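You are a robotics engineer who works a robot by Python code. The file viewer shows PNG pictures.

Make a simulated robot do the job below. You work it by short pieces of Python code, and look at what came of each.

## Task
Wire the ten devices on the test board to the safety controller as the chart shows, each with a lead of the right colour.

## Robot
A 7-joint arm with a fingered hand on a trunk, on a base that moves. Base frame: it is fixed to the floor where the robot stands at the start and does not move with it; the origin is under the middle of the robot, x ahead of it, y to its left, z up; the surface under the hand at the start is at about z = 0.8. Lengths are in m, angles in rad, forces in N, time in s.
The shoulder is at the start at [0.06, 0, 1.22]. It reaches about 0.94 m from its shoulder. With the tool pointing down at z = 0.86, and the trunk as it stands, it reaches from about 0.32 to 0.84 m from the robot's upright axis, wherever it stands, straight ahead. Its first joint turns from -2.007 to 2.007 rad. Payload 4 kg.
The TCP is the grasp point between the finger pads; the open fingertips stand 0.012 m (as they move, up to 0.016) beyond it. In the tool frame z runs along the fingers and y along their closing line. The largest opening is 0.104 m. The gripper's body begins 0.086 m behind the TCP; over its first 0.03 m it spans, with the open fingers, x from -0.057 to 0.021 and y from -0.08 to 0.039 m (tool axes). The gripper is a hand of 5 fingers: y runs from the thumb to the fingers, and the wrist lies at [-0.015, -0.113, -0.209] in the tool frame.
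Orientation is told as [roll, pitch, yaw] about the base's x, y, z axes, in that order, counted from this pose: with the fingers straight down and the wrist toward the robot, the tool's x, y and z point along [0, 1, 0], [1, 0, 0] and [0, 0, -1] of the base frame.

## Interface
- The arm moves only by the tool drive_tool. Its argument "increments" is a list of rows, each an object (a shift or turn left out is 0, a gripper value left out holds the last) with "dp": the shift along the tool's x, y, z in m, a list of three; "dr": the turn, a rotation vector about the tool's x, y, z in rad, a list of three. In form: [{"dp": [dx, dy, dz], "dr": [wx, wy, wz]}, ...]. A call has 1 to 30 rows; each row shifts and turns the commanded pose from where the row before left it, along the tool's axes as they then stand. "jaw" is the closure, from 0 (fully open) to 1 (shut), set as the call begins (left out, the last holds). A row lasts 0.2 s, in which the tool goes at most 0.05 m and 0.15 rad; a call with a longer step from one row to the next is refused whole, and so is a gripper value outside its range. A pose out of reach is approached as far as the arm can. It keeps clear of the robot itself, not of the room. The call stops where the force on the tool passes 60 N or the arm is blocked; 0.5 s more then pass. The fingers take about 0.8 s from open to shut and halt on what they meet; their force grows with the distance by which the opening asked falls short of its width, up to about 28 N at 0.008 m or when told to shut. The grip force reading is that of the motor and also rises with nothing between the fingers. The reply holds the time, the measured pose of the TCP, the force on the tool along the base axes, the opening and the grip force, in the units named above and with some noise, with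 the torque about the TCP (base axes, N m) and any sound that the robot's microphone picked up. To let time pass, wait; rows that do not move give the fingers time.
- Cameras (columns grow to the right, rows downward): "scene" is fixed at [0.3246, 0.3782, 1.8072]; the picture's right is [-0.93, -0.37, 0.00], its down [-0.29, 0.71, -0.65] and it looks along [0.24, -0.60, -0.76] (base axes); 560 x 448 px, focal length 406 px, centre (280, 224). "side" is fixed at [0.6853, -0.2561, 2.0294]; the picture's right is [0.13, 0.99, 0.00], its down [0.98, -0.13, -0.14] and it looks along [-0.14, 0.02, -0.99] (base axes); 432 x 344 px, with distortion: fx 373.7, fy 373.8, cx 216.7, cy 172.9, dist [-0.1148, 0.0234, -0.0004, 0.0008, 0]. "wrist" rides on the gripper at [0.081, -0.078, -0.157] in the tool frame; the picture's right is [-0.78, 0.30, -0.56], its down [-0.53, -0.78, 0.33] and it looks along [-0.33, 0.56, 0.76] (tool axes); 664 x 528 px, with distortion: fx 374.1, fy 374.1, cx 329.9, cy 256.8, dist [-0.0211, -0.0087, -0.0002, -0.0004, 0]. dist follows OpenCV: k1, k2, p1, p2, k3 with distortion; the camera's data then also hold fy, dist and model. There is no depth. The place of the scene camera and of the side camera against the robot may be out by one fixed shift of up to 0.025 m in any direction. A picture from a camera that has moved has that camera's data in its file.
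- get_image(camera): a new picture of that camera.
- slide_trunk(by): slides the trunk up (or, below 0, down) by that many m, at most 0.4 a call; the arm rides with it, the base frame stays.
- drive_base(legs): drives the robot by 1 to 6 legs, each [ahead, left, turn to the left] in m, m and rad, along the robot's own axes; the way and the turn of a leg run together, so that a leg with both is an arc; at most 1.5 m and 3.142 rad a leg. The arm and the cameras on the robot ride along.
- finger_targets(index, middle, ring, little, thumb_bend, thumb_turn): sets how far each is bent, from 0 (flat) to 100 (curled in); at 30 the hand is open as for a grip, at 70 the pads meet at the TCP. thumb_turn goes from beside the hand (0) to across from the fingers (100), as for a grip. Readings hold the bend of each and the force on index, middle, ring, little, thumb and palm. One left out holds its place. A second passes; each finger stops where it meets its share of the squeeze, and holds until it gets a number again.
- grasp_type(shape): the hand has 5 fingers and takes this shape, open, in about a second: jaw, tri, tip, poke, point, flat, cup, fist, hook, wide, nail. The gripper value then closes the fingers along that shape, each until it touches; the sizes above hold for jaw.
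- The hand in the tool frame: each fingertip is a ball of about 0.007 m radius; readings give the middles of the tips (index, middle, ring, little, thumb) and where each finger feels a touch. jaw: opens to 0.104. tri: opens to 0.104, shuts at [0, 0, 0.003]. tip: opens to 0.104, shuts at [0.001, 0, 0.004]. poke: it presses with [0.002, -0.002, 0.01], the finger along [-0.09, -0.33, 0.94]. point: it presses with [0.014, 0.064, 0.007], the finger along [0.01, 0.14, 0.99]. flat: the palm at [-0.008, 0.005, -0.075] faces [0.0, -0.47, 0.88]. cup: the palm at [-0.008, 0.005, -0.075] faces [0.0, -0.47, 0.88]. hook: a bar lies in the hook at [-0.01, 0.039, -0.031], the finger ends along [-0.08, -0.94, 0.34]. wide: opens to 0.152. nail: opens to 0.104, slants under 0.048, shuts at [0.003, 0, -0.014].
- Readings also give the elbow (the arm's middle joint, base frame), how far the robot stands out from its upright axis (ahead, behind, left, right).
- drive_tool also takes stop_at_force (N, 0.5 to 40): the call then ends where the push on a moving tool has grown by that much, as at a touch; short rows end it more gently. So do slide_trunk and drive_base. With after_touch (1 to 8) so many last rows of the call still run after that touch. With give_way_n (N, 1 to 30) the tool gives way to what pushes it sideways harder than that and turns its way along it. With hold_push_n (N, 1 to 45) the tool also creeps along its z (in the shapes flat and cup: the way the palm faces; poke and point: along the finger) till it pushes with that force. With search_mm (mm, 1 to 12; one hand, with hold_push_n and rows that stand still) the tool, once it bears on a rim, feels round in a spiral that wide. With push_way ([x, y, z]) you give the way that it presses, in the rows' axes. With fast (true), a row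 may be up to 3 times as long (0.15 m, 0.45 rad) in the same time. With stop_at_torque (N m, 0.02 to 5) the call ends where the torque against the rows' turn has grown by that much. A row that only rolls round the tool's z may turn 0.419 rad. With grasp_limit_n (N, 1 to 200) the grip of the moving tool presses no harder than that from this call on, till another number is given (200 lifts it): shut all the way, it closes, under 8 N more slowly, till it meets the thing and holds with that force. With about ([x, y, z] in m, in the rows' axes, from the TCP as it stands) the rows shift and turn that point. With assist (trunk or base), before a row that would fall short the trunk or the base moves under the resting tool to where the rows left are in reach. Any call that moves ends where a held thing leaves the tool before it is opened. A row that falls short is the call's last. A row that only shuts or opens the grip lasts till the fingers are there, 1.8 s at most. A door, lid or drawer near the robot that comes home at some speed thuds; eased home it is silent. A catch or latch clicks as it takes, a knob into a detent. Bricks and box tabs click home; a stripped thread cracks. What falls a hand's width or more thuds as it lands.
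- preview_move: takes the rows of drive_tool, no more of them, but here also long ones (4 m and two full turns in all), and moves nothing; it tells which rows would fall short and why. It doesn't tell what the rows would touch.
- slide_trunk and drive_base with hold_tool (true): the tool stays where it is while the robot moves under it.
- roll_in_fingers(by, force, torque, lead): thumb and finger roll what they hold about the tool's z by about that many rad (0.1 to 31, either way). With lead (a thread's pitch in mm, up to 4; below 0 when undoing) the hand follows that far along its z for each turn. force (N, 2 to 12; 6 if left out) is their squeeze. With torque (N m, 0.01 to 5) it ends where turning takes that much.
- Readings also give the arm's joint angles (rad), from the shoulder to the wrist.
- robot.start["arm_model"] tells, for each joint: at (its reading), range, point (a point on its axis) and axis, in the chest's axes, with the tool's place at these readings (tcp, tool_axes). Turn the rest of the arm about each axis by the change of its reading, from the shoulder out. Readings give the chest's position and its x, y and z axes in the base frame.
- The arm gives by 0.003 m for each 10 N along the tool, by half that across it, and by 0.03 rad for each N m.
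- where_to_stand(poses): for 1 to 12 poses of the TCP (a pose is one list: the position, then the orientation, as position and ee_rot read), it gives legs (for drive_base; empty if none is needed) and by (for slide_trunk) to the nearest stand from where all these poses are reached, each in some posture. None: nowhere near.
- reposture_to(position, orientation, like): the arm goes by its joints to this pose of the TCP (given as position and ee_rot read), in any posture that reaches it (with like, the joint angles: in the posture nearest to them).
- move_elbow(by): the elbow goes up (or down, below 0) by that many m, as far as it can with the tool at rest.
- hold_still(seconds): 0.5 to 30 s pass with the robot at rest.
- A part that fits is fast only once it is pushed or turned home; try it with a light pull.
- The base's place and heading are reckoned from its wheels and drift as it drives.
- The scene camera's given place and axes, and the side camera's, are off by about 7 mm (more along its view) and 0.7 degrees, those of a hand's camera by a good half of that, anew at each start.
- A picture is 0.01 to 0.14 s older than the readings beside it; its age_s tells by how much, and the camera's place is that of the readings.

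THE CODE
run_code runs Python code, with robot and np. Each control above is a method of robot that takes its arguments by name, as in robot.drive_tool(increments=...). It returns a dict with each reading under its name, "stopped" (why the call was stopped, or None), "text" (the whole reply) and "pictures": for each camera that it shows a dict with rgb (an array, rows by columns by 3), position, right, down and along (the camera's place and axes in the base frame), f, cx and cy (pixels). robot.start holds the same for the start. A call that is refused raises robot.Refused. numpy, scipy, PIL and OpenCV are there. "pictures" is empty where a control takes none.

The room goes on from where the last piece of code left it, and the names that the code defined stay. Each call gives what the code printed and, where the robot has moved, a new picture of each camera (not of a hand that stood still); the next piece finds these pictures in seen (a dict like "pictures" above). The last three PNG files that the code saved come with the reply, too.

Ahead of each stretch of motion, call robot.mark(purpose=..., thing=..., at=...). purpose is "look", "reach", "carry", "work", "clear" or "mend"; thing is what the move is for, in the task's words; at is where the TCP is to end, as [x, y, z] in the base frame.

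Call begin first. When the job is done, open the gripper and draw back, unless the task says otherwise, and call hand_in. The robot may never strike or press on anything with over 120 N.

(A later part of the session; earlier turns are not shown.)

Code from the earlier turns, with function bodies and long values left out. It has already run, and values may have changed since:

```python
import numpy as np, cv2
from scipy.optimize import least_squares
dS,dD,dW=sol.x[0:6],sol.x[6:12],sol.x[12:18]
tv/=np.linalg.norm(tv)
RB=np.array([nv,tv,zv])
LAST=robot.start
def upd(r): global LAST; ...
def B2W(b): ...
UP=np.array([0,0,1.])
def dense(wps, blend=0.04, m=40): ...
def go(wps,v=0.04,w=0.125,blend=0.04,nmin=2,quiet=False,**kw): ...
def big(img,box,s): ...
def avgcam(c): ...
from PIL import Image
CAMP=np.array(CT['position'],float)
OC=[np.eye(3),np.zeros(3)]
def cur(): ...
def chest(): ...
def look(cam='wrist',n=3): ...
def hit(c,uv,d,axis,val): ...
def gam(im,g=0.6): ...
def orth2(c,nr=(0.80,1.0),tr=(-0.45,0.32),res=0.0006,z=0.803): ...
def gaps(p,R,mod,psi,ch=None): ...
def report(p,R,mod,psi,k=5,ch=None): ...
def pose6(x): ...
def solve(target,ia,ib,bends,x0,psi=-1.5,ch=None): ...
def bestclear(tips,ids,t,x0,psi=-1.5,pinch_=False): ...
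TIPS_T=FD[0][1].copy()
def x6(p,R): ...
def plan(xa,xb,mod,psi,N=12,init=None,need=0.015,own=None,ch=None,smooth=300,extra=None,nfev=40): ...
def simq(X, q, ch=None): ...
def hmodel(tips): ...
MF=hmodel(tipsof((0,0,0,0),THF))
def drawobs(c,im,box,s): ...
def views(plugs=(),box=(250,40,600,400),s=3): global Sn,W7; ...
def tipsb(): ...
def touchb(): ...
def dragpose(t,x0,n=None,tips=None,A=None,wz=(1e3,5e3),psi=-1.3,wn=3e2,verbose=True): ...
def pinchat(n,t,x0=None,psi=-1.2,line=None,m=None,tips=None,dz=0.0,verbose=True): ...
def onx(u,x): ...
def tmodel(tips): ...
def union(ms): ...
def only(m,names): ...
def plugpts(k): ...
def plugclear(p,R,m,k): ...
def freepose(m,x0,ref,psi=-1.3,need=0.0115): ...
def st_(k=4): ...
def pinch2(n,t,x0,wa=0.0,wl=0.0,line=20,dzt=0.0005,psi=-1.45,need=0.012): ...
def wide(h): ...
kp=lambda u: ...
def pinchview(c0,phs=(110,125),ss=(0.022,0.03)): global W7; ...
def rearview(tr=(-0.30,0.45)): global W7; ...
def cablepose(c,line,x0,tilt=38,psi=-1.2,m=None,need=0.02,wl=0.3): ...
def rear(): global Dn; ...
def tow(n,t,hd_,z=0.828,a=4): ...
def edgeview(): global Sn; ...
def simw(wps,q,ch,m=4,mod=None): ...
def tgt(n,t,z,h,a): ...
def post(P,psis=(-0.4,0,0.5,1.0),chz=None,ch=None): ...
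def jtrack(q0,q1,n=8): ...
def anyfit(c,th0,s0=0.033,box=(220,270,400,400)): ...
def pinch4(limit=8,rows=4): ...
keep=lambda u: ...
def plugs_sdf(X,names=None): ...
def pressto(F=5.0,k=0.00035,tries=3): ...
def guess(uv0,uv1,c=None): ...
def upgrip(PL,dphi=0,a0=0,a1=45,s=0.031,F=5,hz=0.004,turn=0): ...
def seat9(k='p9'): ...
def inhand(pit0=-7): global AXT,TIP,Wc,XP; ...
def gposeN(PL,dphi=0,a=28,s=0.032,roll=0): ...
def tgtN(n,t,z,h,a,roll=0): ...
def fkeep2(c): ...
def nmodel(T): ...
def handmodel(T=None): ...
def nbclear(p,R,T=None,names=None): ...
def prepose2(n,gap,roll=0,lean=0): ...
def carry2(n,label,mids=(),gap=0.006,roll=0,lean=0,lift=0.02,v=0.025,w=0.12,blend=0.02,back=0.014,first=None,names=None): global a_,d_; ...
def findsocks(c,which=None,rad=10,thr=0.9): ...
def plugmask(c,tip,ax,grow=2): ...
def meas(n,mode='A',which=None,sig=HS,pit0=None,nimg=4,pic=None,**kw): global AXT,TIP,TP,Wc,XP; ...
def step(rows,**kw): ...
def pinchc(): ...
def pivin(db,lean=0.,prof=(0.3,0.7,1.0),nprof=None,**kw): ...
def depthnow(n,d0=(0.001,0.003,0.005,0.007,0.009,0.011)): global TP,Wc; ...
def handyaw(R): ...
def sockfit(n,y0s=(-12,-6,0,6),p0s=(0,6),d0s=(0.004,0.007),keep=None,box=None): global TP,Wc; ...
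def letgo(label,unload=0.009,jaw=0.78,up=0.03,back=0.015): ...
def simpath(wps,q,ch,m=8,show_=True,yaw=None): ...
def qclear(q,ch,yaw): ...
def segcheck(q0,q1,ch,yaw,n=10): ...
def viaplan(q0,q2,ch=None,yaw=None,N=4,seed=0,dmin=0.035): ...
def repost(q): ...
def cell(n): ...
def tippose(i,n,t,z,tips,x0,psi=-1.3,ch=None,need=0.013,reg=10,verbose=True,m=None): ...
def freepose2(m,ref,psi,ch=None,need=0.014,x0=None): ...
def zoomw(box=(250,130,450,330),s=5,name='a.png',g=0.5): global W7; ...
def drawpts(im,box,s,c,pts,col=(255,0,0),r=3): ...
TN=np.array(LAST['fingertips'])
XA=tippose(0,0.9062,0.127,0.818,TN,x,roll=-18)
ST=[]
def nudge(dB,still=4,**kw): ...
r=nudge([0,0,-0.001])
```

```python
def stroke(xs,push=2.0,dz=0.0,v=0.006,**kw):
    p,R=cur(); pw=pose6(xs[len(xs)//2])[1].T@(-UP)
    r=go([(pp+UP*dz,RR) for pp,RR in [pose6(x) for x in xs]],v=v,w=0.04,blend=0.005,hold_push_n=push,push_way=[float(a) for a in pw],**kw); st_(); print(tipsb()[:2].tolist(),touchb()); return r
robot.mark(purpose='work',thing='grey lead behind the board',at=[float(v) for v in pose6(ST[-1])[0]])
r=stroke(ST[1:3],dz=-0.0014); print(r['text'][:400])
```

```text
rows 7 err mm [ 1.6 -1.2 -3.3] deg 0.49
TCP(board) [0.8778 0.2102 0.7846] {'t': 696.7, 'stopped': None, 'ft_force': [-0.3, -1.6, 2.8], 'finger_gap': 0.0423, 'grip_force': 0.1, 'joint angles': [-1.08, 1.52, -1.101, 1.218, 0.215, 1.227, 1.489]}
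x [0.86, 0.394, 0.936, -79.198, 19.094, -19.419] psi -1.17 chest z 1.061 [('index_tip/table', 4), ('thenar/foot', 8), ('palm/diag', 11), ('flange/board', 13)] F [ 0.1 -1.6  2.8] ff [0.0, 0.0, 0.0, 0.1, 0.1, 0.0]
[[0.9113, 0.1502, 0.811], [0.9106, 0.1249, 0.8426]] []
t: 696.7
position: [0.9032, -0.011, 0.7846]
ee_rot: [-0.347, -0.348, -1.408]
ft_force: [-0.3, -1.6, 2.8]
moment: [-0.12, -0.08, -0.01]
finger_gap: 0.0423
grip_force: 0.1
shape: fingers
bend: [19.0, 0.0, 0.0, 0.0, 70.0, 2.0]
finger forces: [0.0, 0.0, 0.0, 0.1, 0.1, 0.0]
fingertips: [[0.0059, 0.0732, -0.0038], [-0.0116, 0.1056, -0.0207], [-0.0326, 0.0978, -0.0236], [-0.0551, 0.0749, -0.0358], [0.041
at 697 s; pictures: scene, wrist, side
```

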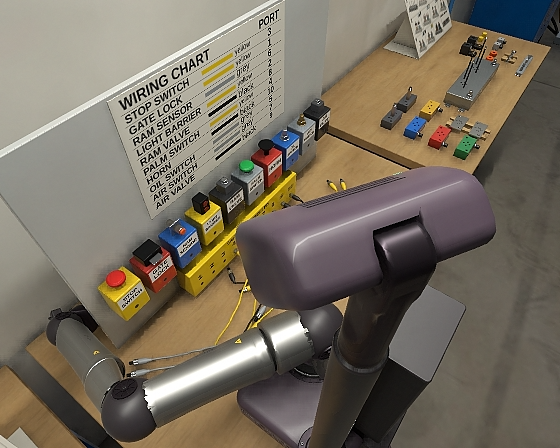

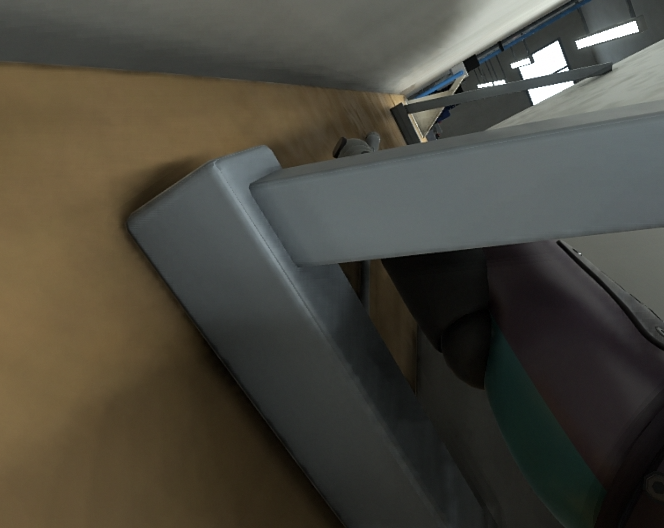

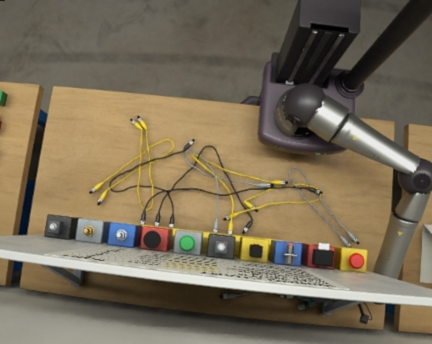

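```python
W7=avgcam(look(n=6)[0]); imA=orth2(W7,nr=(0.80,0.98),tr=(-0.15,0.32),res=0.0004)
dz=cur()[0][2]-pose6(ST[2])[0][2]; print(dz)
for x in ST[3:]: p,R=pose6(x); print(report(p+UP*dz,R,hmodel(np.array(LAST['fingertips'])),-1.1,4))
r=stroke(ST[3:6],dz=dz+0.0005,push=2.0)
W7=avgcam(look(n=6)[0]); imB=orth2(W7,nr=(0.80,0.98),tr=(-0.15,0.32),res=0.0004)
Image.fromarray(np.vstack([imA,imB])).save('b.png'); Image.fromarray(gam(big(W7['rgb'],(200,40,560,420),3),0.5)).save('a.png')
```

```text
-0.004707335218629316
[('index_tip/table', 3), ('thenar/foot', 7), ('thenar/diag', 8), ('flange/board', 9)]
[('index_tip/table', 3), ('thumb/foot', 6), ('thumb/diag', 7), ('thenar/diag', 8)]
[('index_tip/table', 3), ('thumb/foot', 4), ('thumb/diag', 7), ('flange/board', 9)]
[('index_tip/table', 3), ('thumb/foot', 5), ('thumb/diag', 7), ('palm/board', 8)]
rows 12 err mm [ 0.3 -1.3 -2.8] deg 0.33
TCP(board) [0.857  0.2603 0.7941] {'t': 699.7, 'stopped': None, 'ft_force': [-0.2, -2.3, 3.5], 'finger_gap': 0.0423, 'grip_force': 0.1, 'joint angles': [-1.091, 1.405, -1.031, 1.213, 0.255, 1.279, 1.405]}
x [0.854, 0.419, 0.972, -80.157, 28.55, -24.081] psi -1.04 chest z 1.061 [('thumb/foot', 2), ('index_tip/table', 3), ('thumb/diag', 8), ('flange/board', 8)] F [ 0.4 -2.3  3.5] ff [0.0, 0.1, 0.0, 0.0, 0.0, 0.0]
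[[0.8959, 0.1962, 0.8096], [0.8963, 0.1682, 0.8352]] []
at 700 s; pictures: scene, wrist, side, b.png, a.png
```

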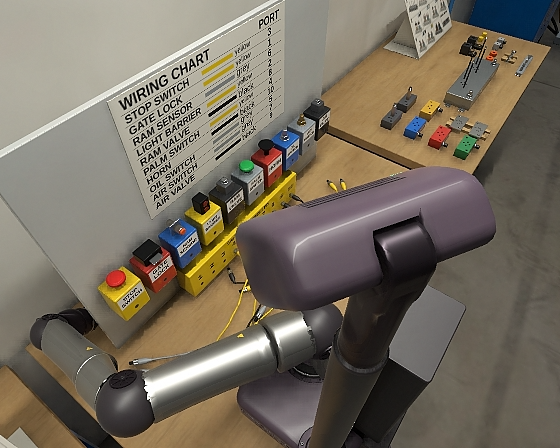

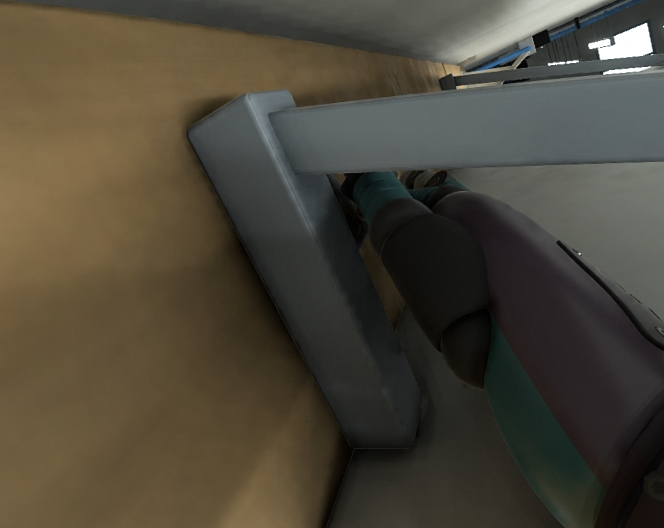

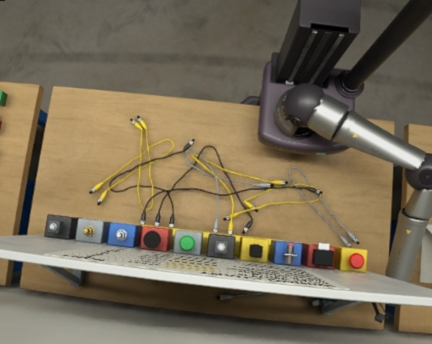

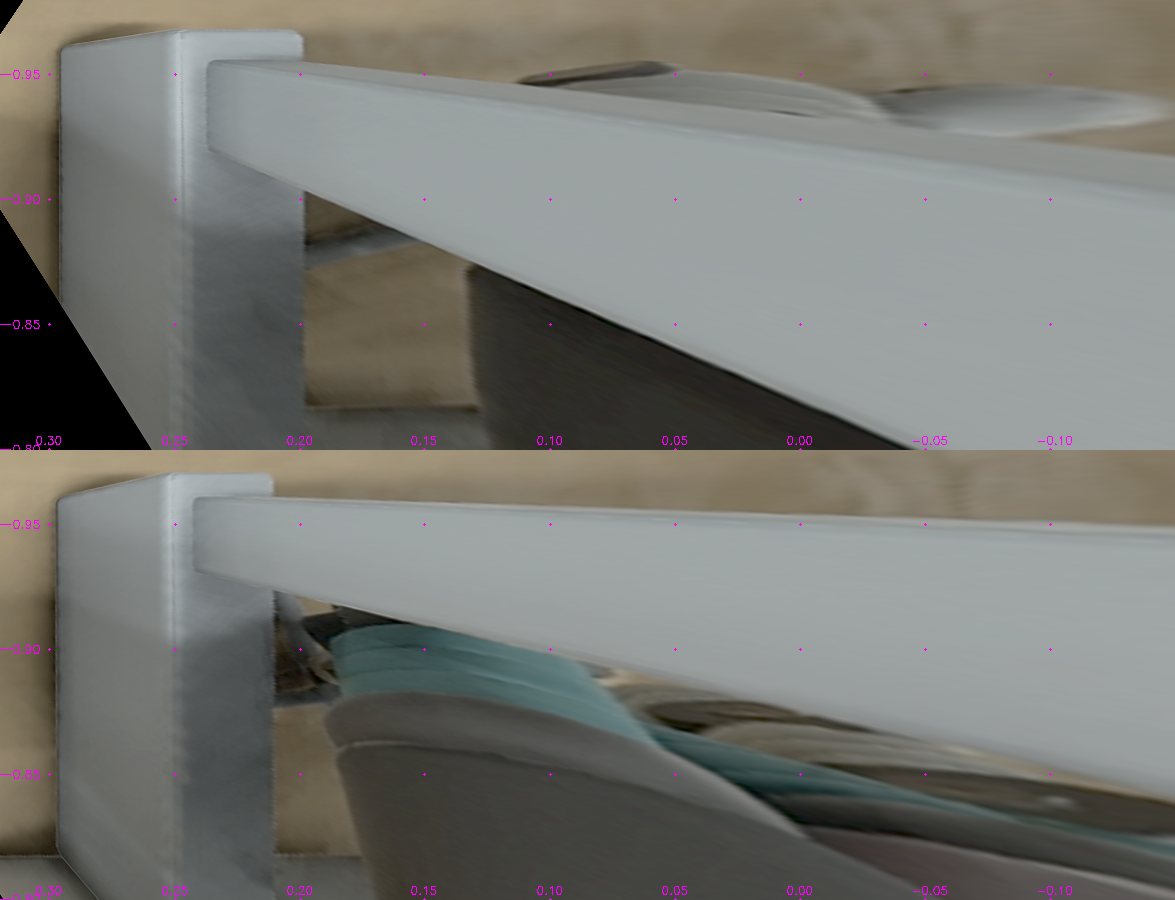

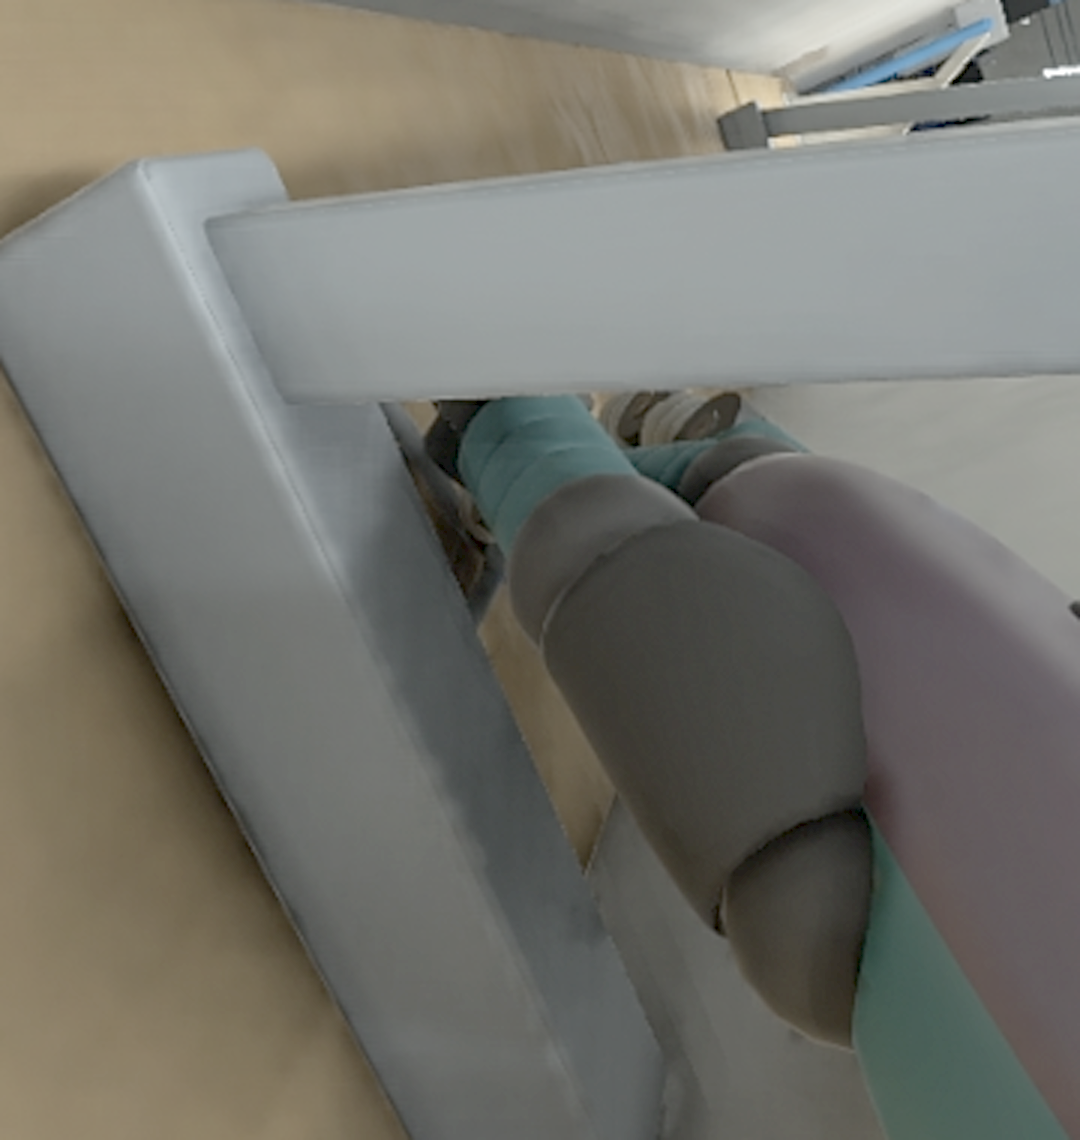

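```python
Image.fromarray(rear()).save('a.png'); CHW,YW=chest()
xa=x6(*cur()); TC_=np.array(LAST['fingertips']); MN=hmodel(TN)
for ro in (15,30,45):
    for n,t,z in ((0.895,0.13,0.835),(0.89,0.15,0.84)):
        x=tippose(0,n,t,z,TN,np.array([0.862,0.39,0.93,-86,12,ro]),roll=ro,psi=-1.3); p,R=pose6(x); print('    cam',(RB@(p+R@CAMP)).round(3))
```

```text
index (0.895, 0.13) [0.88, 0.398, 0.903, -91.613, 7.269, 6.575] [('little_tip/board', 7), ('little/board', 9), ('palm/diag', 11), ('cam/wall', 12)]
    cam [0.974 0.334 0.89 ]
index (0.89, 0.15) [0.882, 0.421, 0.897, -91.992, 4.289, -1.898] [('little_tip/board', 6), ('little/board', 8), ('thenar/diag', 11), ('cam/wall', 11)]
    cam [0.974 0.357 0.873]
index (0.895, 0.13) [0.869, 0.389, 0.929, -92.51, 16.599, 39.209] [('little_tip/board', 6), ('little/board', 9), ('palm/diag', 10), ('palm/foot', 11)]
    cam [0.949 0.312 0.956]
index (0.89, 0.15) [0.866, 0.404, 0.948, -93.403, 20.914, 47.707] [('little_tip/board', 5), ('little/board', 8), ('thenar/diag', 9), ('palm/diag', 9)]
    cam [0.937 0.32  0.981]
index (0.895, 0.13) [0.862, 0.385, 0.938, -91.533, 19.963, 48.581] [('little_tip/table', 8), ('little_tip/board', 9), ('flange/diag', 11), ('little/board', 11)]
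    cam [0.935 0.304 0.973]
index (0.89, 0.15) [0.858, 0.398, 0.959, -92.044, 24.388, 54.241] [('little_tip/board', 8), ('little_tip/table', 9), ('little/board', 10), ('thenar/diag', 10)]
    cam [0.924 0.311 0.994]
at 700 s; pictures: a.png
```

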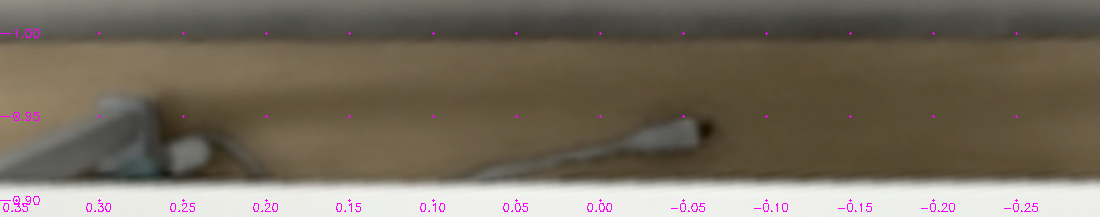

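```python
def pathmin(X,m,psi,k=4,ch=None): return sorted([(report(p,R,m,psi,1,ch)[0][::-1],i) for i,(p,R) in enumerate(dense([pose6(x) for x in X],0.006,m=3))])[:k]
XL=tippose(0,0.894,0.193,0.820,TN,xa,roll=-24,psi=-1.1,reg=30)
XT2=np.array([0.861,0.386,0.925,-90.5,8.5,42.]); print(report(*pose6(XT2),MF,-1.4,5),report(*pose6(XT2),MN,-1.4,5))
P3=plan(XL,XT2,MN,(-1.05,-1.4),N=8,init=[XL,[0.865,0.392,0.975,-85,25,-15],[0.865,0.392,0.94,-88,14,12],XT2],nfev=80,need=0.013)
print([((pose6(x)[0]+pose6(x)[1]@TN[0])@RB.T).round(3).tolist() for x in P3])
for q_,s_ in simq(list(P3),np.array(LAST['joint angles']))[::2]: print('   ',q_.round(2),round(s_,2))
```

```text
index (0.894, 0.193) [0.853, 0.427, 0.963, -80.079, 22.5, -27.034] [('thumb/diag', 7), ('palm/board', 9), ('flange/board', 9), ('thumb/foot', 11)]
[('palm/diag', 9), ('flange/diag', 10), ('little_tip/board', 10), ('neck/diag', 11), ('little/board', 12)] [('little_tip/board', 8), ('palm/diag', 9), ('little/board', 10), ('flange/diag', 10), ('neck/diag', 11)]
cost 21.6
[0.853, 0.427, 0.963, -80.079, 22.5, -27.034] [('thumb/diag', 7), ('palm/board', 9), ('flange/board', 9)]
[0.861, 0.42, 0.954, -83.783, 20.606, -24.808] [('flange/board', 11), ('palm/board', 11), ('thenar/diag', 12)]
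[0.866, 0.414, 0.946, -85.471, 18.889, -19.995] [('index_tip/table', 12), ('palm/board', 12), ('thenar/foot', 12)]
[0.867, 0.408, 0.938, -85.897, 17.634, -12.689] [('index_tip/table', 10), ('palm/board', 12), ('thenar/diag', 13)]
[0.866, 0.402, 0.932, -85.88, 16.541, -3.44] [('index_tip/table', 11), ('palm/board', 13), ('thenar/diag', 13)]
[0.863, 0.398, 0.926, -85.909, 15.345, 7.172] [('palm/board', 13), ('thenar/diag', 13), ('palm/diag', 13)]
[0.861, 0.394, 0.923, -86.385, 13.789, 18.611] [('palm/diag', 13), ('palm/board', 13), ('thenar/diag', 13)]
[0.86, 0.39, 0.923, -87.693, 11.587, 30.429] [('palm/diag', 11), ('little_tip/board', 12), ('little/board', 13)]
[0.861, 0.386, 0.925, -90.5, 8.5, 42.0] [('little_tip/board', 8), ('palm/diag', 9), ('little/board', 10)]
[[0.894, 0.193, 0.82], [0.889, 0.18, 0.819], [0.89, 0.169, 0.819], [0.895, 0.16, 0.817], [0.9, 0.152, 0.818], [0.904, 0.145, 0.821], [0.906, 0.137, 0.83], [0.905, 0.127, 0.846], [0.897, 0.117, 0.87]]
    [-1.1   1.45 -1.06  1.18  0.19  1.33  1.39] -1.07
    [-1.07  1.51 -1.09  1.15  0.22  1.38  1.54] -1.13
    [-1.08  1.57 -1.16  1.17  0.28  1.32  1.8 ] -1.22
    [-1.11  1.65 -1.26  1.2   0.34  1.25  2.13] -1.36
    [-1.13  1.74 -1.4   1.22  0.37  1.28  2.48] -1.53
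at 700 s; pictures: none, as the robot has not moved
```

```python
robot.mark(purpose='look',thing='grey lead behind the board',at=[float(v) for v in pose6(XT2)[0]])
p,R=cur(); r=go([(p+UP*0.008-tv*0.001,R),pose6(XL)],v=0.006,w=0.04,blend=0.003,quiet=True); print(r['stopped']); st_()
r=upd(robot.finger_targets(index=0))
r=go([pose6(x) for x in P3[1:]],v=0.01,w=0.08,blend=0.008,stop_at_force=5); st_()
W7=avgcam(look(n=8)[0]); Image.fromarray(orth2(W7,nr=(0.80,0.98),tr=(-0.15,0.32),res=0.0004)).save('b.png'); Image.fromarray(gam(big(W7['rgb'],(200,40,664,528),2),0.5)).save('a.png')
```

```text
stopped in row 6: the held thing left the tool; the commanded pose is now the measured one
x [0.853, 0.425, 0.967, -80.01, 24.966, -26.024] psi -1.05 chest z 1.061 [('thumb/diag', 6), ('thumb/foot', 8), ('index_tip/table', 8), ('palm/board', 9)] F [-0.6 -0.4  0.2] ff [0.0, 0.1, 0.1, 0.2, 0.1, 0.0]
rows 19 err mm [-0.9 -1.3 -0. ] deg 0.32
TCP(board) [0.9226 0.1717 0.838 ] {'t': 708.5, 'stopped': None, 'ft_force': [-0.1, 0.0, -0.7], 'finger_gap': 0.0415, 'grip_force': 0.1, 'joint angles': [-1.138, 1.742, -1.4, 1.227, 0.382, 1.281, 2.48]}
x [0.86, 0.385, 0.925, -90.507, 8.674, 42.268] psi -1.53 chest z 1.063 [('little_tip/board', 7), ('little/board', 9), ('flange/diag', 10), ('palm/diag', 10)] F [-0.1 -0.  -0.7] ff [0.0, 0.0, 0.0, 0.1, 0.0, 0.0]
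at 708 s; pictures: scene, wrist, side, b.png, a.png
```

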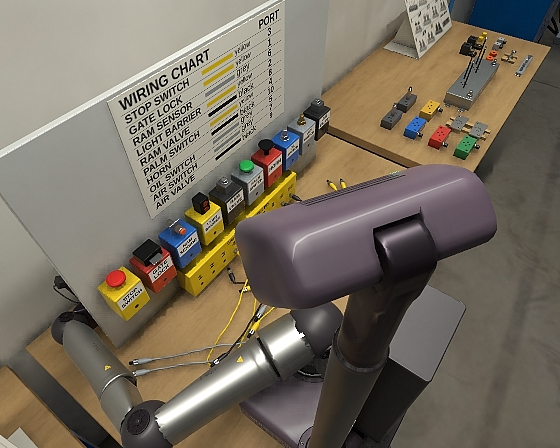

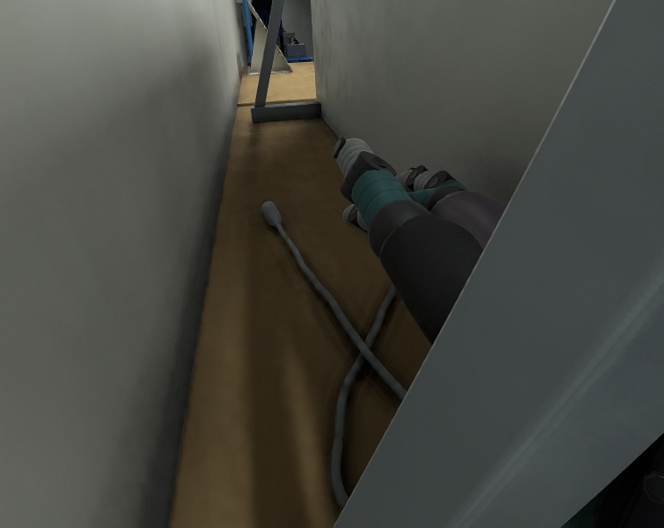

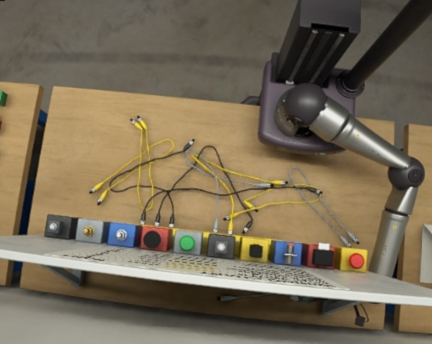

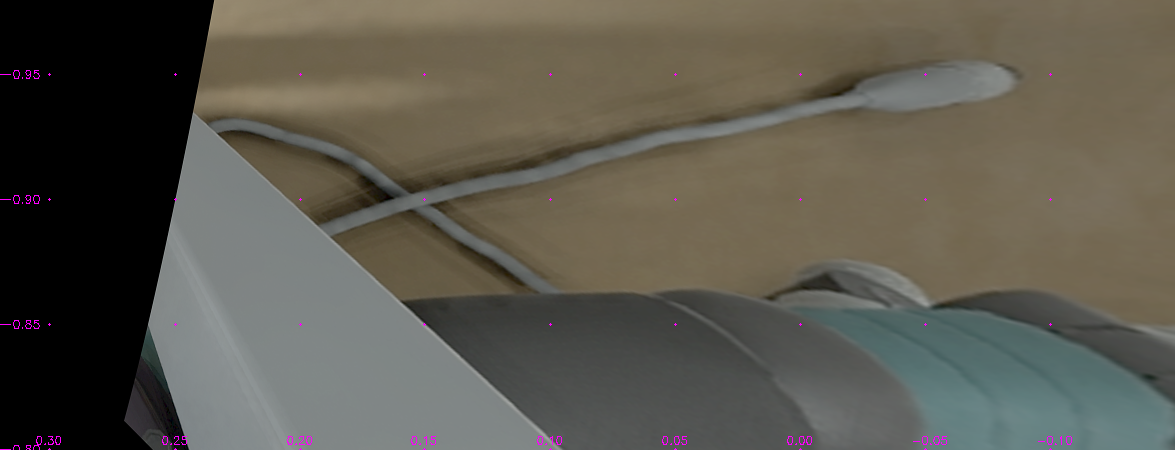

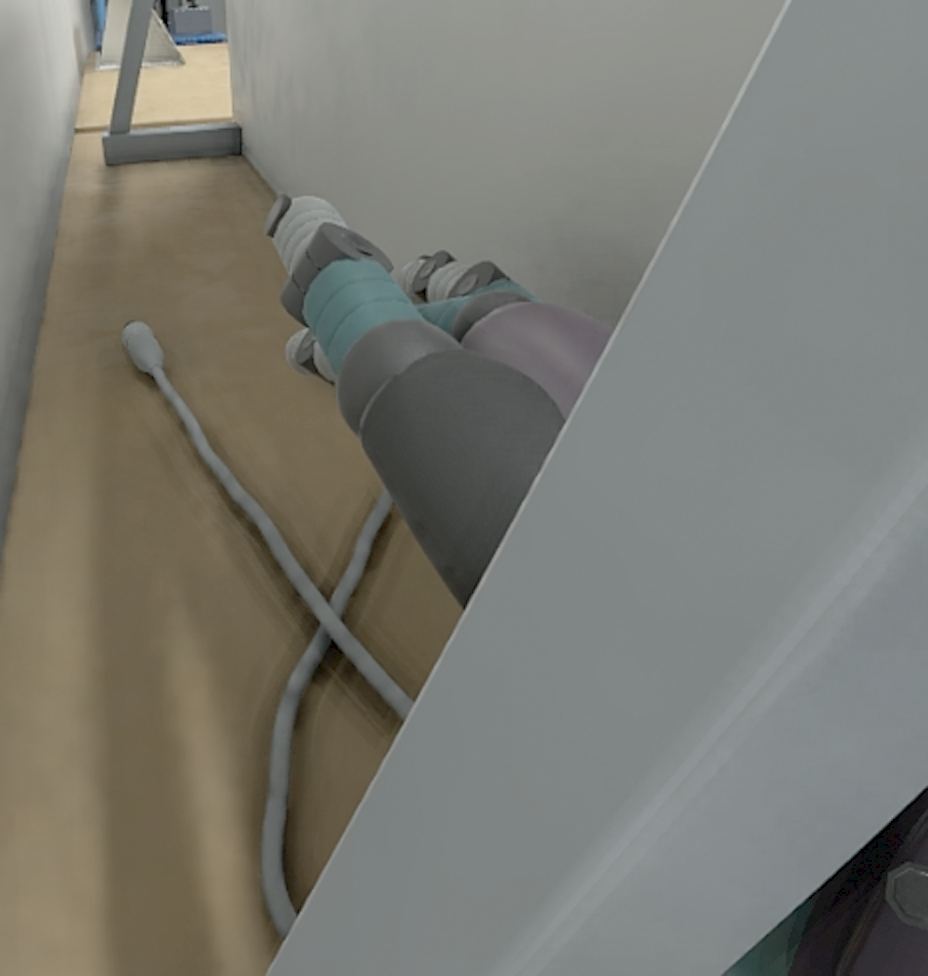

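```python
CHW,YW=chest(); WB=W7
box=(310,280,430,420); im=gam(big(W7['rgb'],box,7),0.5)
def toB(u,z,c=None): return RB@hit(W7 if c is None else c,u,dW,2,z) if False else hit(W7 if c is None else c,u,dW,2,z)
for u in ((330,298),(347,326),(364.5,349.5),(382,371),(400,392)): print(u,toB(u,0.8072)); cv2.circle(im,(int((u[0]-box[0])*7),int((u[1]-box[1])*7)),3,(255,0,0),-1)
for u in ((385,305),(372,337),(350,378),(342,400),(337,460)): print('A',u,toB(u,0.8025)); cv2.circle(im,(int((u[0]-box[0])*7),int((u[1]-box[1])*7)),3,(0,255,0),-1)
Image.fromarray(im).save('a.png')
TW=TIPS_T.copy(); MW=tmodel(TW)
for n,t in ((0.899,0.165),(0.896,0.173),(0.893,0.181),(0.890,0.189),(0.886,0.198)):
    for line in (None,35):
        x=pinchat(n,t,psi=-1.45,m=MW,tips=TW,dz=-0.0015,line=line); R=pose6(x)[1]; print('      lean %.0f'%np.degrees(np.arccos(-R[2,2])))
```

```text
(330, 298) [0.912 0.107 0.807]
(347, 326) [0.906 0.137 0.807]
(364.5, 349.5) [0.901 0.159 0.807]
(382, 371) [0.896 0.176 0.807]
(400, 392) [0.891 0.191 0.807]
A (385, 305) [0.876 0.117 0.802]
A (372, 337) [0.893 0.145 0.802]
A (350, 378) [0.913 0.173 0.802]
A (342, 400) [0.92  0.186 0.802]
A (337, 460) [0.929 0.217 0.802]
(0.899, 0.165) [0.889, 0.366, 0.943, -106.905, 21.748, 42.929] at [0.899 0.166 0.807] dz -5 line 47 [('flange/diag', -5), ('mount/diag', -5), ('forearm/board', -2), ('palm/board', 1)]
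      lean 40
(0.899, 0.165) [0.889, 0.377, 0.924, -106.349, 17.061, 45.615] at [0.899 0.165 0.807] dz -7 line 46 [('palm/board', 1), ('flange/diag', 2), ('mount/diag', 2), ('little/board', 4)]
      lean 45
(0.896, 0.173) [0.895, 0.383, 0.928, -109.07, 18.213, 45.605] at [0.896 0.173 0.807] dz -7 line 43 [('palm/board', 1), ('flange/diag', 3), ('little/board', 4), ('palm/foot', 5)]
      lean 44
(0.896, 0.173) [0.893, 0.381, 0.93, -108.791, 19.253, 46.836] at [0.897 0.173 0.807] dz -6 line 43 [('palm/board', 0), ('flange/diag', 3), ('little/board', 4), ('palm/foot', 5)]
      lean 45
(0.893, 0.181) [0.91, 0.391, 0.926, -112.451, 16.071, 40.461] at [0.893 0.181 0.807] dz -9 line 42 [('palm/board', 4), ('flange/diag', 4), ('neck/diag', 4), ('palm/foot', 5)]
      lean 42
(0.893, 0.181) [0.91, 0.391, 0.926, -112.585, 16.192, 40.693] at [0.893 0.181 0.807] dz -9 line 42 [('palm/board', 4), ('flange/diag', 4), ('neck/diag', 4), ('palm/foot', 5)]
      lean 42
(0.89, 0.189) [0.912, 0.392, 0.936, -114.186, 18.586, 39.006] at [0.89  0.189 0.807] dz -8 line 41 [('palm/board', 3), ('neck/diag', 4), ('little/board', 5), ('flange/diag', 6)]
      lean 39
(0.89, 0.189) [0.913, 0.392, 0.936, -114.291, 18.689, 39.174] at [0.89  0.189 0.807] dz -8 line 41 [('palm/board', 3), ('neck/diag', 4), ('little/board', 5), ('flange/diag', 5)]
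      lean 40
(0.886, 0.198) [0.919, 0.393, 0.947, -116.985, 20.539, 35.179] at [0.886 0.198 0.807] dz -8 line 40 [('palm/board', 2), ('neck/diag', 4), ('palm/diag', 4), ('little/foot', 4)]
      lean 36
(0.886, 0.198) [0.92, 0.392, 0.947, -117.142, 20.633, 35.454] at [0.886 0.198 0.807] dz -8 line 40 [('palm/board', 2), ('neck/diag', 4), ('palm/diag', 4), ('little/foot', 4)]
      lean 36
at 708 s; pictures: a.png
```

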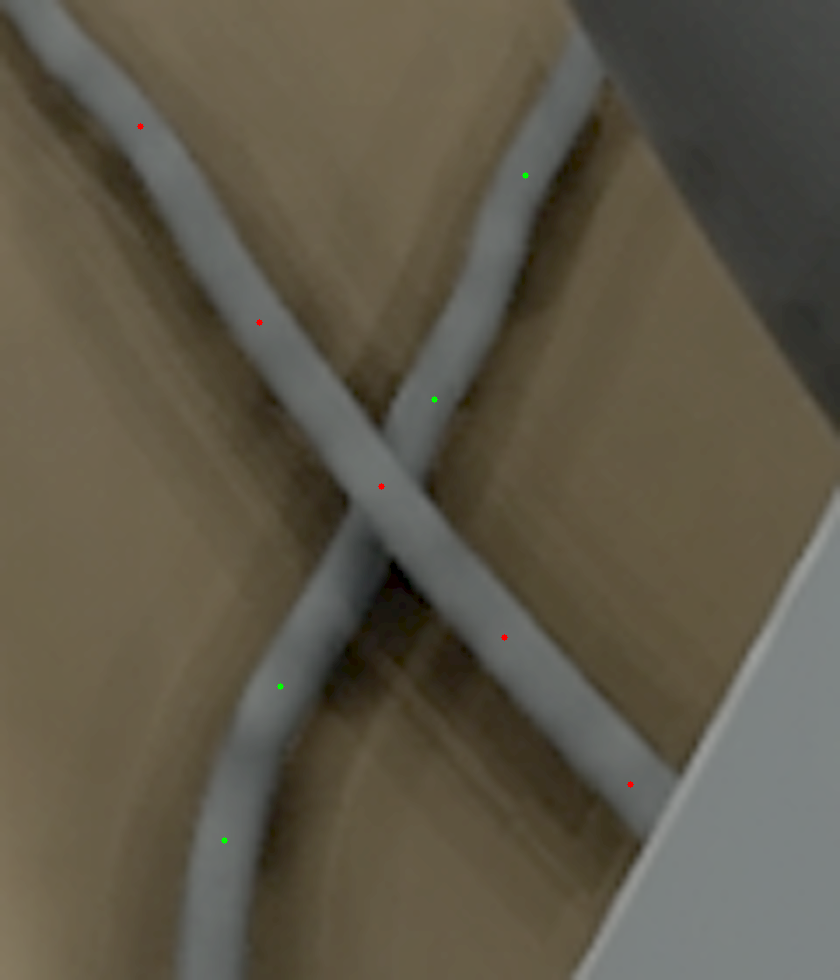

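```python
def pinchat2(n,t,z=0.807,x0=None,psi=-1.45,tips=None,m=None,line=None,wl=0.3,verbose=True,ch=None):
    tips=TW if tips is None else tips; m=tmodel(tips) if m is None else m; own=np.isin(m[2],['index_tip','thumb'])
    x0=np.array([0.868,0.382,0.96,-97,27,45.]) if x0 is None else x0
    def res(x):
        p,R=pose6(x); a=(p+tips[[4,0]]@R.T)@RB.T; G,nm=gaps(p,R,m,psi,ch); G[0,:len(own)][own]=1; G[0]+=0.009; d=a[0]-a[1]
        return np.r_[(a.mean(0)-[n,t,z])*1e4,d[2]*1e4,0 if line is None else (np.degrees(np.arctan2(d[1],d[0]))-line)*wl,np.maximum(0,0.014-G).max(1)**1.5*1e4]
    s=least_squares(res,x0,x_scale=[.01,.01,.01,3,3,5]); p,R=pose6(s.x); a=(p+tips[[4,0]]@R.T)@RB.T; d=a[0]-a[1]
    if verbose: print((n,t),s.x.round(3).tolist(),'dz %.1f'%(d[2]*1e3),'line %.0f'%np.degrees(np.arctan2(d[1],d[0])),'lean %.0f'%np.degrees(np.arccos(-R[2,2])),[r_ for r_ in report(p,R,m,psi,8,ch) if r_[0] not in('thumb/table','index_tip/table')][:3])
    return s.x
for t in (0.175,0.19,0.205,0.22):
    for n in (0.895,0.91,0.925,0.94): pinchat2(n,t)
```

```text
(0.895, 0.175) [0.898, 0.378, 0.939, -112.863, 24.166, 53.32] dz -0.8 line 36 lean 47 [('palm/foot', -2), ('mount/diag', -2), ('flange/diag', 0)]
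(0.91, 0.175) [0.89, 0.377, 0.938, -106.472, 24.276, 53.873] dz -0.6 line 42 lean 47 [('flange/diag', -1), ('mount/diag', -1), ('palm/foot', 1)]
(0.925, 0.175) [0.881, 0.376, 0.934, -99.81, 23.452, 55.387] dz -0.6 line 48 lean 48 [('flange/diag', 0), ('mount/diag', 0), ('palm/foot', 1)]
(0.94, 0.175) [0.871, 0.373, 0.928, -92.926, 22.229, 56.958] dz -0.8 line 55 lean 50 [('flange/diag', 1), ('mount/diag', 1), ('palm/foot', 1)]
(0.895, 0.19) [0.898, 0.38, 0.956, -112.967, 27.767, 47.828] dz -0.4 line 38 lean 40 [('mount/diag', 1), ('flange/diag', 1), ('palm/foot', 1)]
(0.91, 0.19) [0.882, 0.38, 0.954, -103.679, 27.322, 48.785] dz -0.4 line 47 lean 41 [('mount/diag', 4), ('flange/diag', 4), ('palm/foot', 6)]
(0.925, 0.19) [0.871, 0.378, 0.949, -96.173, 26.41, 50.544] dz -0.4 line 54 lean 43 [('mount/diag', 5), ('flange/diag', 5), ('palm/foot', 6)]
(0.94, 0.19) [0.863, 0.376, 0.94, -89.72, 24.906, 53.84] dz -0.3 line 59 lean 47 [('palm/foot', 4), ('forearm/board', 5), ('flange/diag', 6)]
(0.895, 0.205) [0.899, 0.383, 0.97, -113.124, 30.465, 42.409] dz -0.2 line 41 lean 35 [('little/foot', 1), ('palm/board', 2), ('flange/diag', 4)]
(0.91, 0.205) [0.878, 0.381, 0.969, -101.623, 30.471, 43.174] dz -0.0 line 52 lean 36 [('palm/board', 5), ('flange/diag', 6), ('thenar/diag', 6)]
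(0.925, 0.205) [0.853, 0.379, 0.957, -89.993, 28.363, 48.227] dz 0.1 line 61 lean 40 [('thenar/diag', 4), ('thumbp/diag', 5), ('thumbp/foot', 6)]
(0.94, 0.205) [0.871, 0.376, 0.962, -90.445, 29.32, 46.494] dz 0.1 line 62 lean 39 [('thenar/diag', -1), ('palm/diag', -1), ('neck/diag', 0)]
(0.895, 0.22) [0.896, 0.379, 0.989, -110.45, 33.903, 31.488] dz -0.5 line 50 lean 25 [('palm/board', 1), ('little/foot', 1), ('thumbp/foot', 1)]
(0.91, 0.22) [0.872, 0.375, 0.988, -97.206, 34.314, 33.738] dz 0.2 line 62 lean 27 [('thumbp/foot', 0), ('thenar/diag', 3), ('flange/diag', 4)]
(0.925, 0.22) [0.851, 0.378, 0.974, -86.933, 31.466, 41.479] dz 0.1 line 68 lean 34 [('thumbp/foot', -2), ('thenar/diag', 0), ('thumbp/diag', 1)]
(0.94, 0.22) [0.842, 0.383, 0.956, -81.474, 28.002, 48.881] dz 0.0 line 69 lean 41 [('thenar/diag', -6), ('thumbp/diag', -6), ('thumbp/foot', -5)]
at 708 s; pictures: none, as the robot has not moved
```

```python
IDXT={0:np.array([0.012,0.0969,-0.024]),19:np.array([0.0075,0.0745,-0.005]),22:np.array([0.0083,0.0692,-0.0024]),30:np.array([0.006,0.059,0.003])}
def idxtips(b):
    T=np.array([[0,0,0],[-0.0116,0.1056,-0.0207],[-0.0326,0.0978,-0.0236],[-0.0551,0.0749,-0.0358],[0.0413,0.0556,-0.0466]]); ks=sorted(IDXT)
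    T[0]=[np.interp(b,ks,[IDXT[k][j] for k in ks]) for j in range(3)]; return T
for b,rolls in ((24,(10,8,5,2,0,-2,-4)),(24,(10,5,0,-6,-12,-16,-18)),(28,(10,10,10,10,8,6,4))):
    T=idxtips(b); x=np.array([0.87,0.38,0.91,-86,12,10.]); print(b)
    for (n,t),ro in zip(((0.909,0.122),(0.906,0.137),(0.9015,0.157),(0.896,0.176),(0.891,0.191),(0.886,0.205),(0.881,0.217)),rolls):
        x=tippose(0,n,t,0.8105,T,x,roll=ro,reg=25,psi=-1.35)
```

```text
24
index (0.909, 0.122) [0.872, 0.377, 0.91, -86.856, 13.507, 7.107] [('forearm/board', 7), ('neck/foot', 7), ('flange/diag', 9), ('palm/foot', 10)]
index (0.906, 0.137) [0.867, 0.386, 0.923, -86.424, 16.651, 8.004] [('thenar/foot', 13), ('palm/diag', 13), ('forearm/board', 14), ('flange/diag', 15)]
index (0.9015, 0.157) [0.864, 0.404, 0.928, -86.198, 17.491, 4.81] [('palm/board', 12), ('thenar/diag', 12), ('thenar/foot', 13), ('little_tip/board', 13)]
index (0.896, 0.176) [0.861, 0.414, 0.946, -85.787, 21.338, -0.764] [('thenar/diag', 8), ('palm/board', 8), ('little_tip/board', 11), ('little/board', 11)]
index (0.891, 0.191) [0.863, 0.434, 0.939, -86.612, 19.33, -6.441] [('thumb/diag', 7), ('palm/board', 7), ('thenar/diag', 8), ('little_tip/board', 9)]
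index (0.886, 0.205) [0.867, 0.445, 0.947, -88.306, 20.89, -9.46] [('thumb/diag', 6), ('palm/board', 6), ('little_tip/board', 6), ('little/board', 7)]
index (0.881, 0.217) [0.87, 0.444, 0.967, -88.961, 25.752, -15.875] [('thumb/diag', 6), ('little_tip/board', 7), ('palm/board', 7), ('little/board', 7)]
24
index (0.909, 0.122) [0.872, 0.377, 0.91, -86.856, 13.507, 7.107] [('forearm/board', 7), ('neck/foot', 7), ('flange/diag', 9), ('palm/foot', 10)]
index (0.906, 0.137) [0.867, 0.386, 0.924, -85.95, 16.576, 5.015] [('thenar/foot', 13), ('palm/diag', 13), ('forearm/board', 14), ('flange/diag', 15)]
index (0.9015, 0.157) [0.863, 0.402, 0.932, -85.174, 17.918, -0.049] [('thenar/diag', 12), ('palm/board', 12), ('thenar/foot', 13), ('palm/diag', 14)]
index (0.896, 0.176) [0.857, 0.414, 0.946, -83.637, 20.791, -8.46] [('thenar/diag', 8), ('palm/board', 10), ('flange/board', 10), ('thenar/foot', 12)]
index (0.891, 0.191) [0.857, 0.423, 0.957, -83.352, 23.111, -15.593] [('thumb/diag', 9), ('palm/board', 9), ('thenar/diag', 9), ('flange/board', 11)]
index (0.886, 0.205) [0.859, 0.426, 0.974, -84.069, 27.486, -19.759] [('thumb/diag', 7), ('palm/board', 9), ('thumb/foot', 10), ('thenar/diag', 11)]
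index (0.881, 0.217) [0.862, 0.411, 1.006, -84.652, 36.036, -23.71] [('thumb/diag', 7), ('palm/board', 9), ('thenar/diag', 10), ('flange/board', 11)]
28
index (0.909, 0.122) [0.872, 0.377, 0.906, -86.712, 11.669, 7.122] [('forearm/board', 6), ('neck/foot', 7), ('flange/diag', 8), ('palm/foot', 10)]
index (0.906, 0.137) [0.868, 0.388, 0.917, -86.811, 14.264, 9.995] [('thenar/foot', 13), ('palm/diag', 13), ('neck/foot', 13), ('palm/foot', 13)]
index (0.9015, 0.157) [0.864, 0.404, 0.926, -86.887, 16.264, 9.726] [('palm/board', 11), ('little_tip/board', 11), ('thenar/diag', 11), ('little/board', 12)]
index (0.896, 0.176) [0.861, 0.427, 0.916, -87.069, 13.744, 6.938] [('palm/board', 7), ('little_tip/board', 7), ('thenar/diag', 8), ('little/board', 8)]
index (0.891, 0.191) [0.862, 0.442, 0.919, -87.438, 14.1, 1.252] [('palm/board', 6), ('little_tip/board', 6), ('little/board', 6), ('thumb/diag', 7)]
index (0.886, 0.205) [0.866, 0.451, 0.931, -88.04, 16.361, -6.306] [('thumb/diag', 5), ('palm/board', 6), ('little_tip/board', 6), ('little/board', 7)]
index (0.881, 0.217) [0.868, 0.455, 0.947, -88.572, 19.941, -11.994] [('thumb/diag', 5), ('palm/board', 6), ('little_tip/board', 6), ('little/board', 7)]
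at 708 s; pictures: none, as the robot has not moved
```

```python
T24=idxtips(24); T26i=idxtips(26); x=np.array([0.87,0.38,0.91,-86,12,8.]); SB=[]
for (n,t),ro in zip(((0.9087,0.124),(0.906,0.139),(0.9015,0.157),(0.896,0.176),(0.891,0.191),(0.886,0.205),(0.882,0.215)),(7,4,0,-8,-15,-20,-23)):
    x=tippose(0,n,t,0.8105,T24,x,roll=ro,reg=25,psi=-1.35,verbose=False); SB.append(x)
XA=tippose(0,0.9087,0.126,0.821,T26i,SB[0],roll=9,reg=25,psi=-1.35)
PA=[P3[-2],XA]; print(pathmin([x6(*cur())]+PA,hmodel(T26i),-1.35))
robot.mark(purpose='reach',thing='grey lead behind the board',at=[float(v) for v in pose6(SB[0])[0]])
r=upd(robot.finger_targets(index=26))
r=go([pose6(x) for x in PA],v=0.008,w=0.06,blend=0.008,stop_at_force=5); st_(); print(r['bend'],r['fingertips'][0],tipsb()[0])
zoomw((250,120,450,320),5); Image.fromarray(orth2(W7,nr=(0.80,0.98),tr=(-0.15,0.32),res=0.0004,z=0.806)).save('b.png')
```

```text
index (0.9087, 0.126) [0.868, 0.384, 0.91, -86.166, 10.735, 8.896] [('forearm/board', 12), ('neck/foot', 12), ('palm/diag', 12), ('flange/diag', 13)]
[((7, 'little_tip/board'), 0), ((8, 'little_tip/board'), 1), ((9, 'little_tip/board'), 2), ((11, 'little_tip/board'), 3)]
rows 12 err mm [-0.   2.2 -1. ] deg 0.36
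TCP(board) [0.9052 0.1838 0.7876] {'t': 712.9, 'stopped': None, 'ft_force': [0.6, -0.1, -1.1], 'finger_gap': 0.0443, 'grip_force': 0.1, 'joint angles': [-1.08, 1.667, -1.23, 1.173, 0.279, 1.274, 2.005]}
x [0.867, 0.386, 0.908, -86.183, 10.528, 9.181] psi -1.35 chest z 1.063 [('neck/foot', 11), ('index_tip/table', 12), ('palm/foot', 13), ('palm/diag', 13)] F [ 0.6  0.  -1.1] ff [0.1, 0.1, 0.0, 0.0, 0.0, 0.0]
[26.0, 0.0, 0.0, 0.0, 34.0, 6.0] [0.0067, 0.063, 0.0014] [0.9082 0.1287 0.8187]
at 713 s; pictures: scene, wrist, side, a.png, b.png
```

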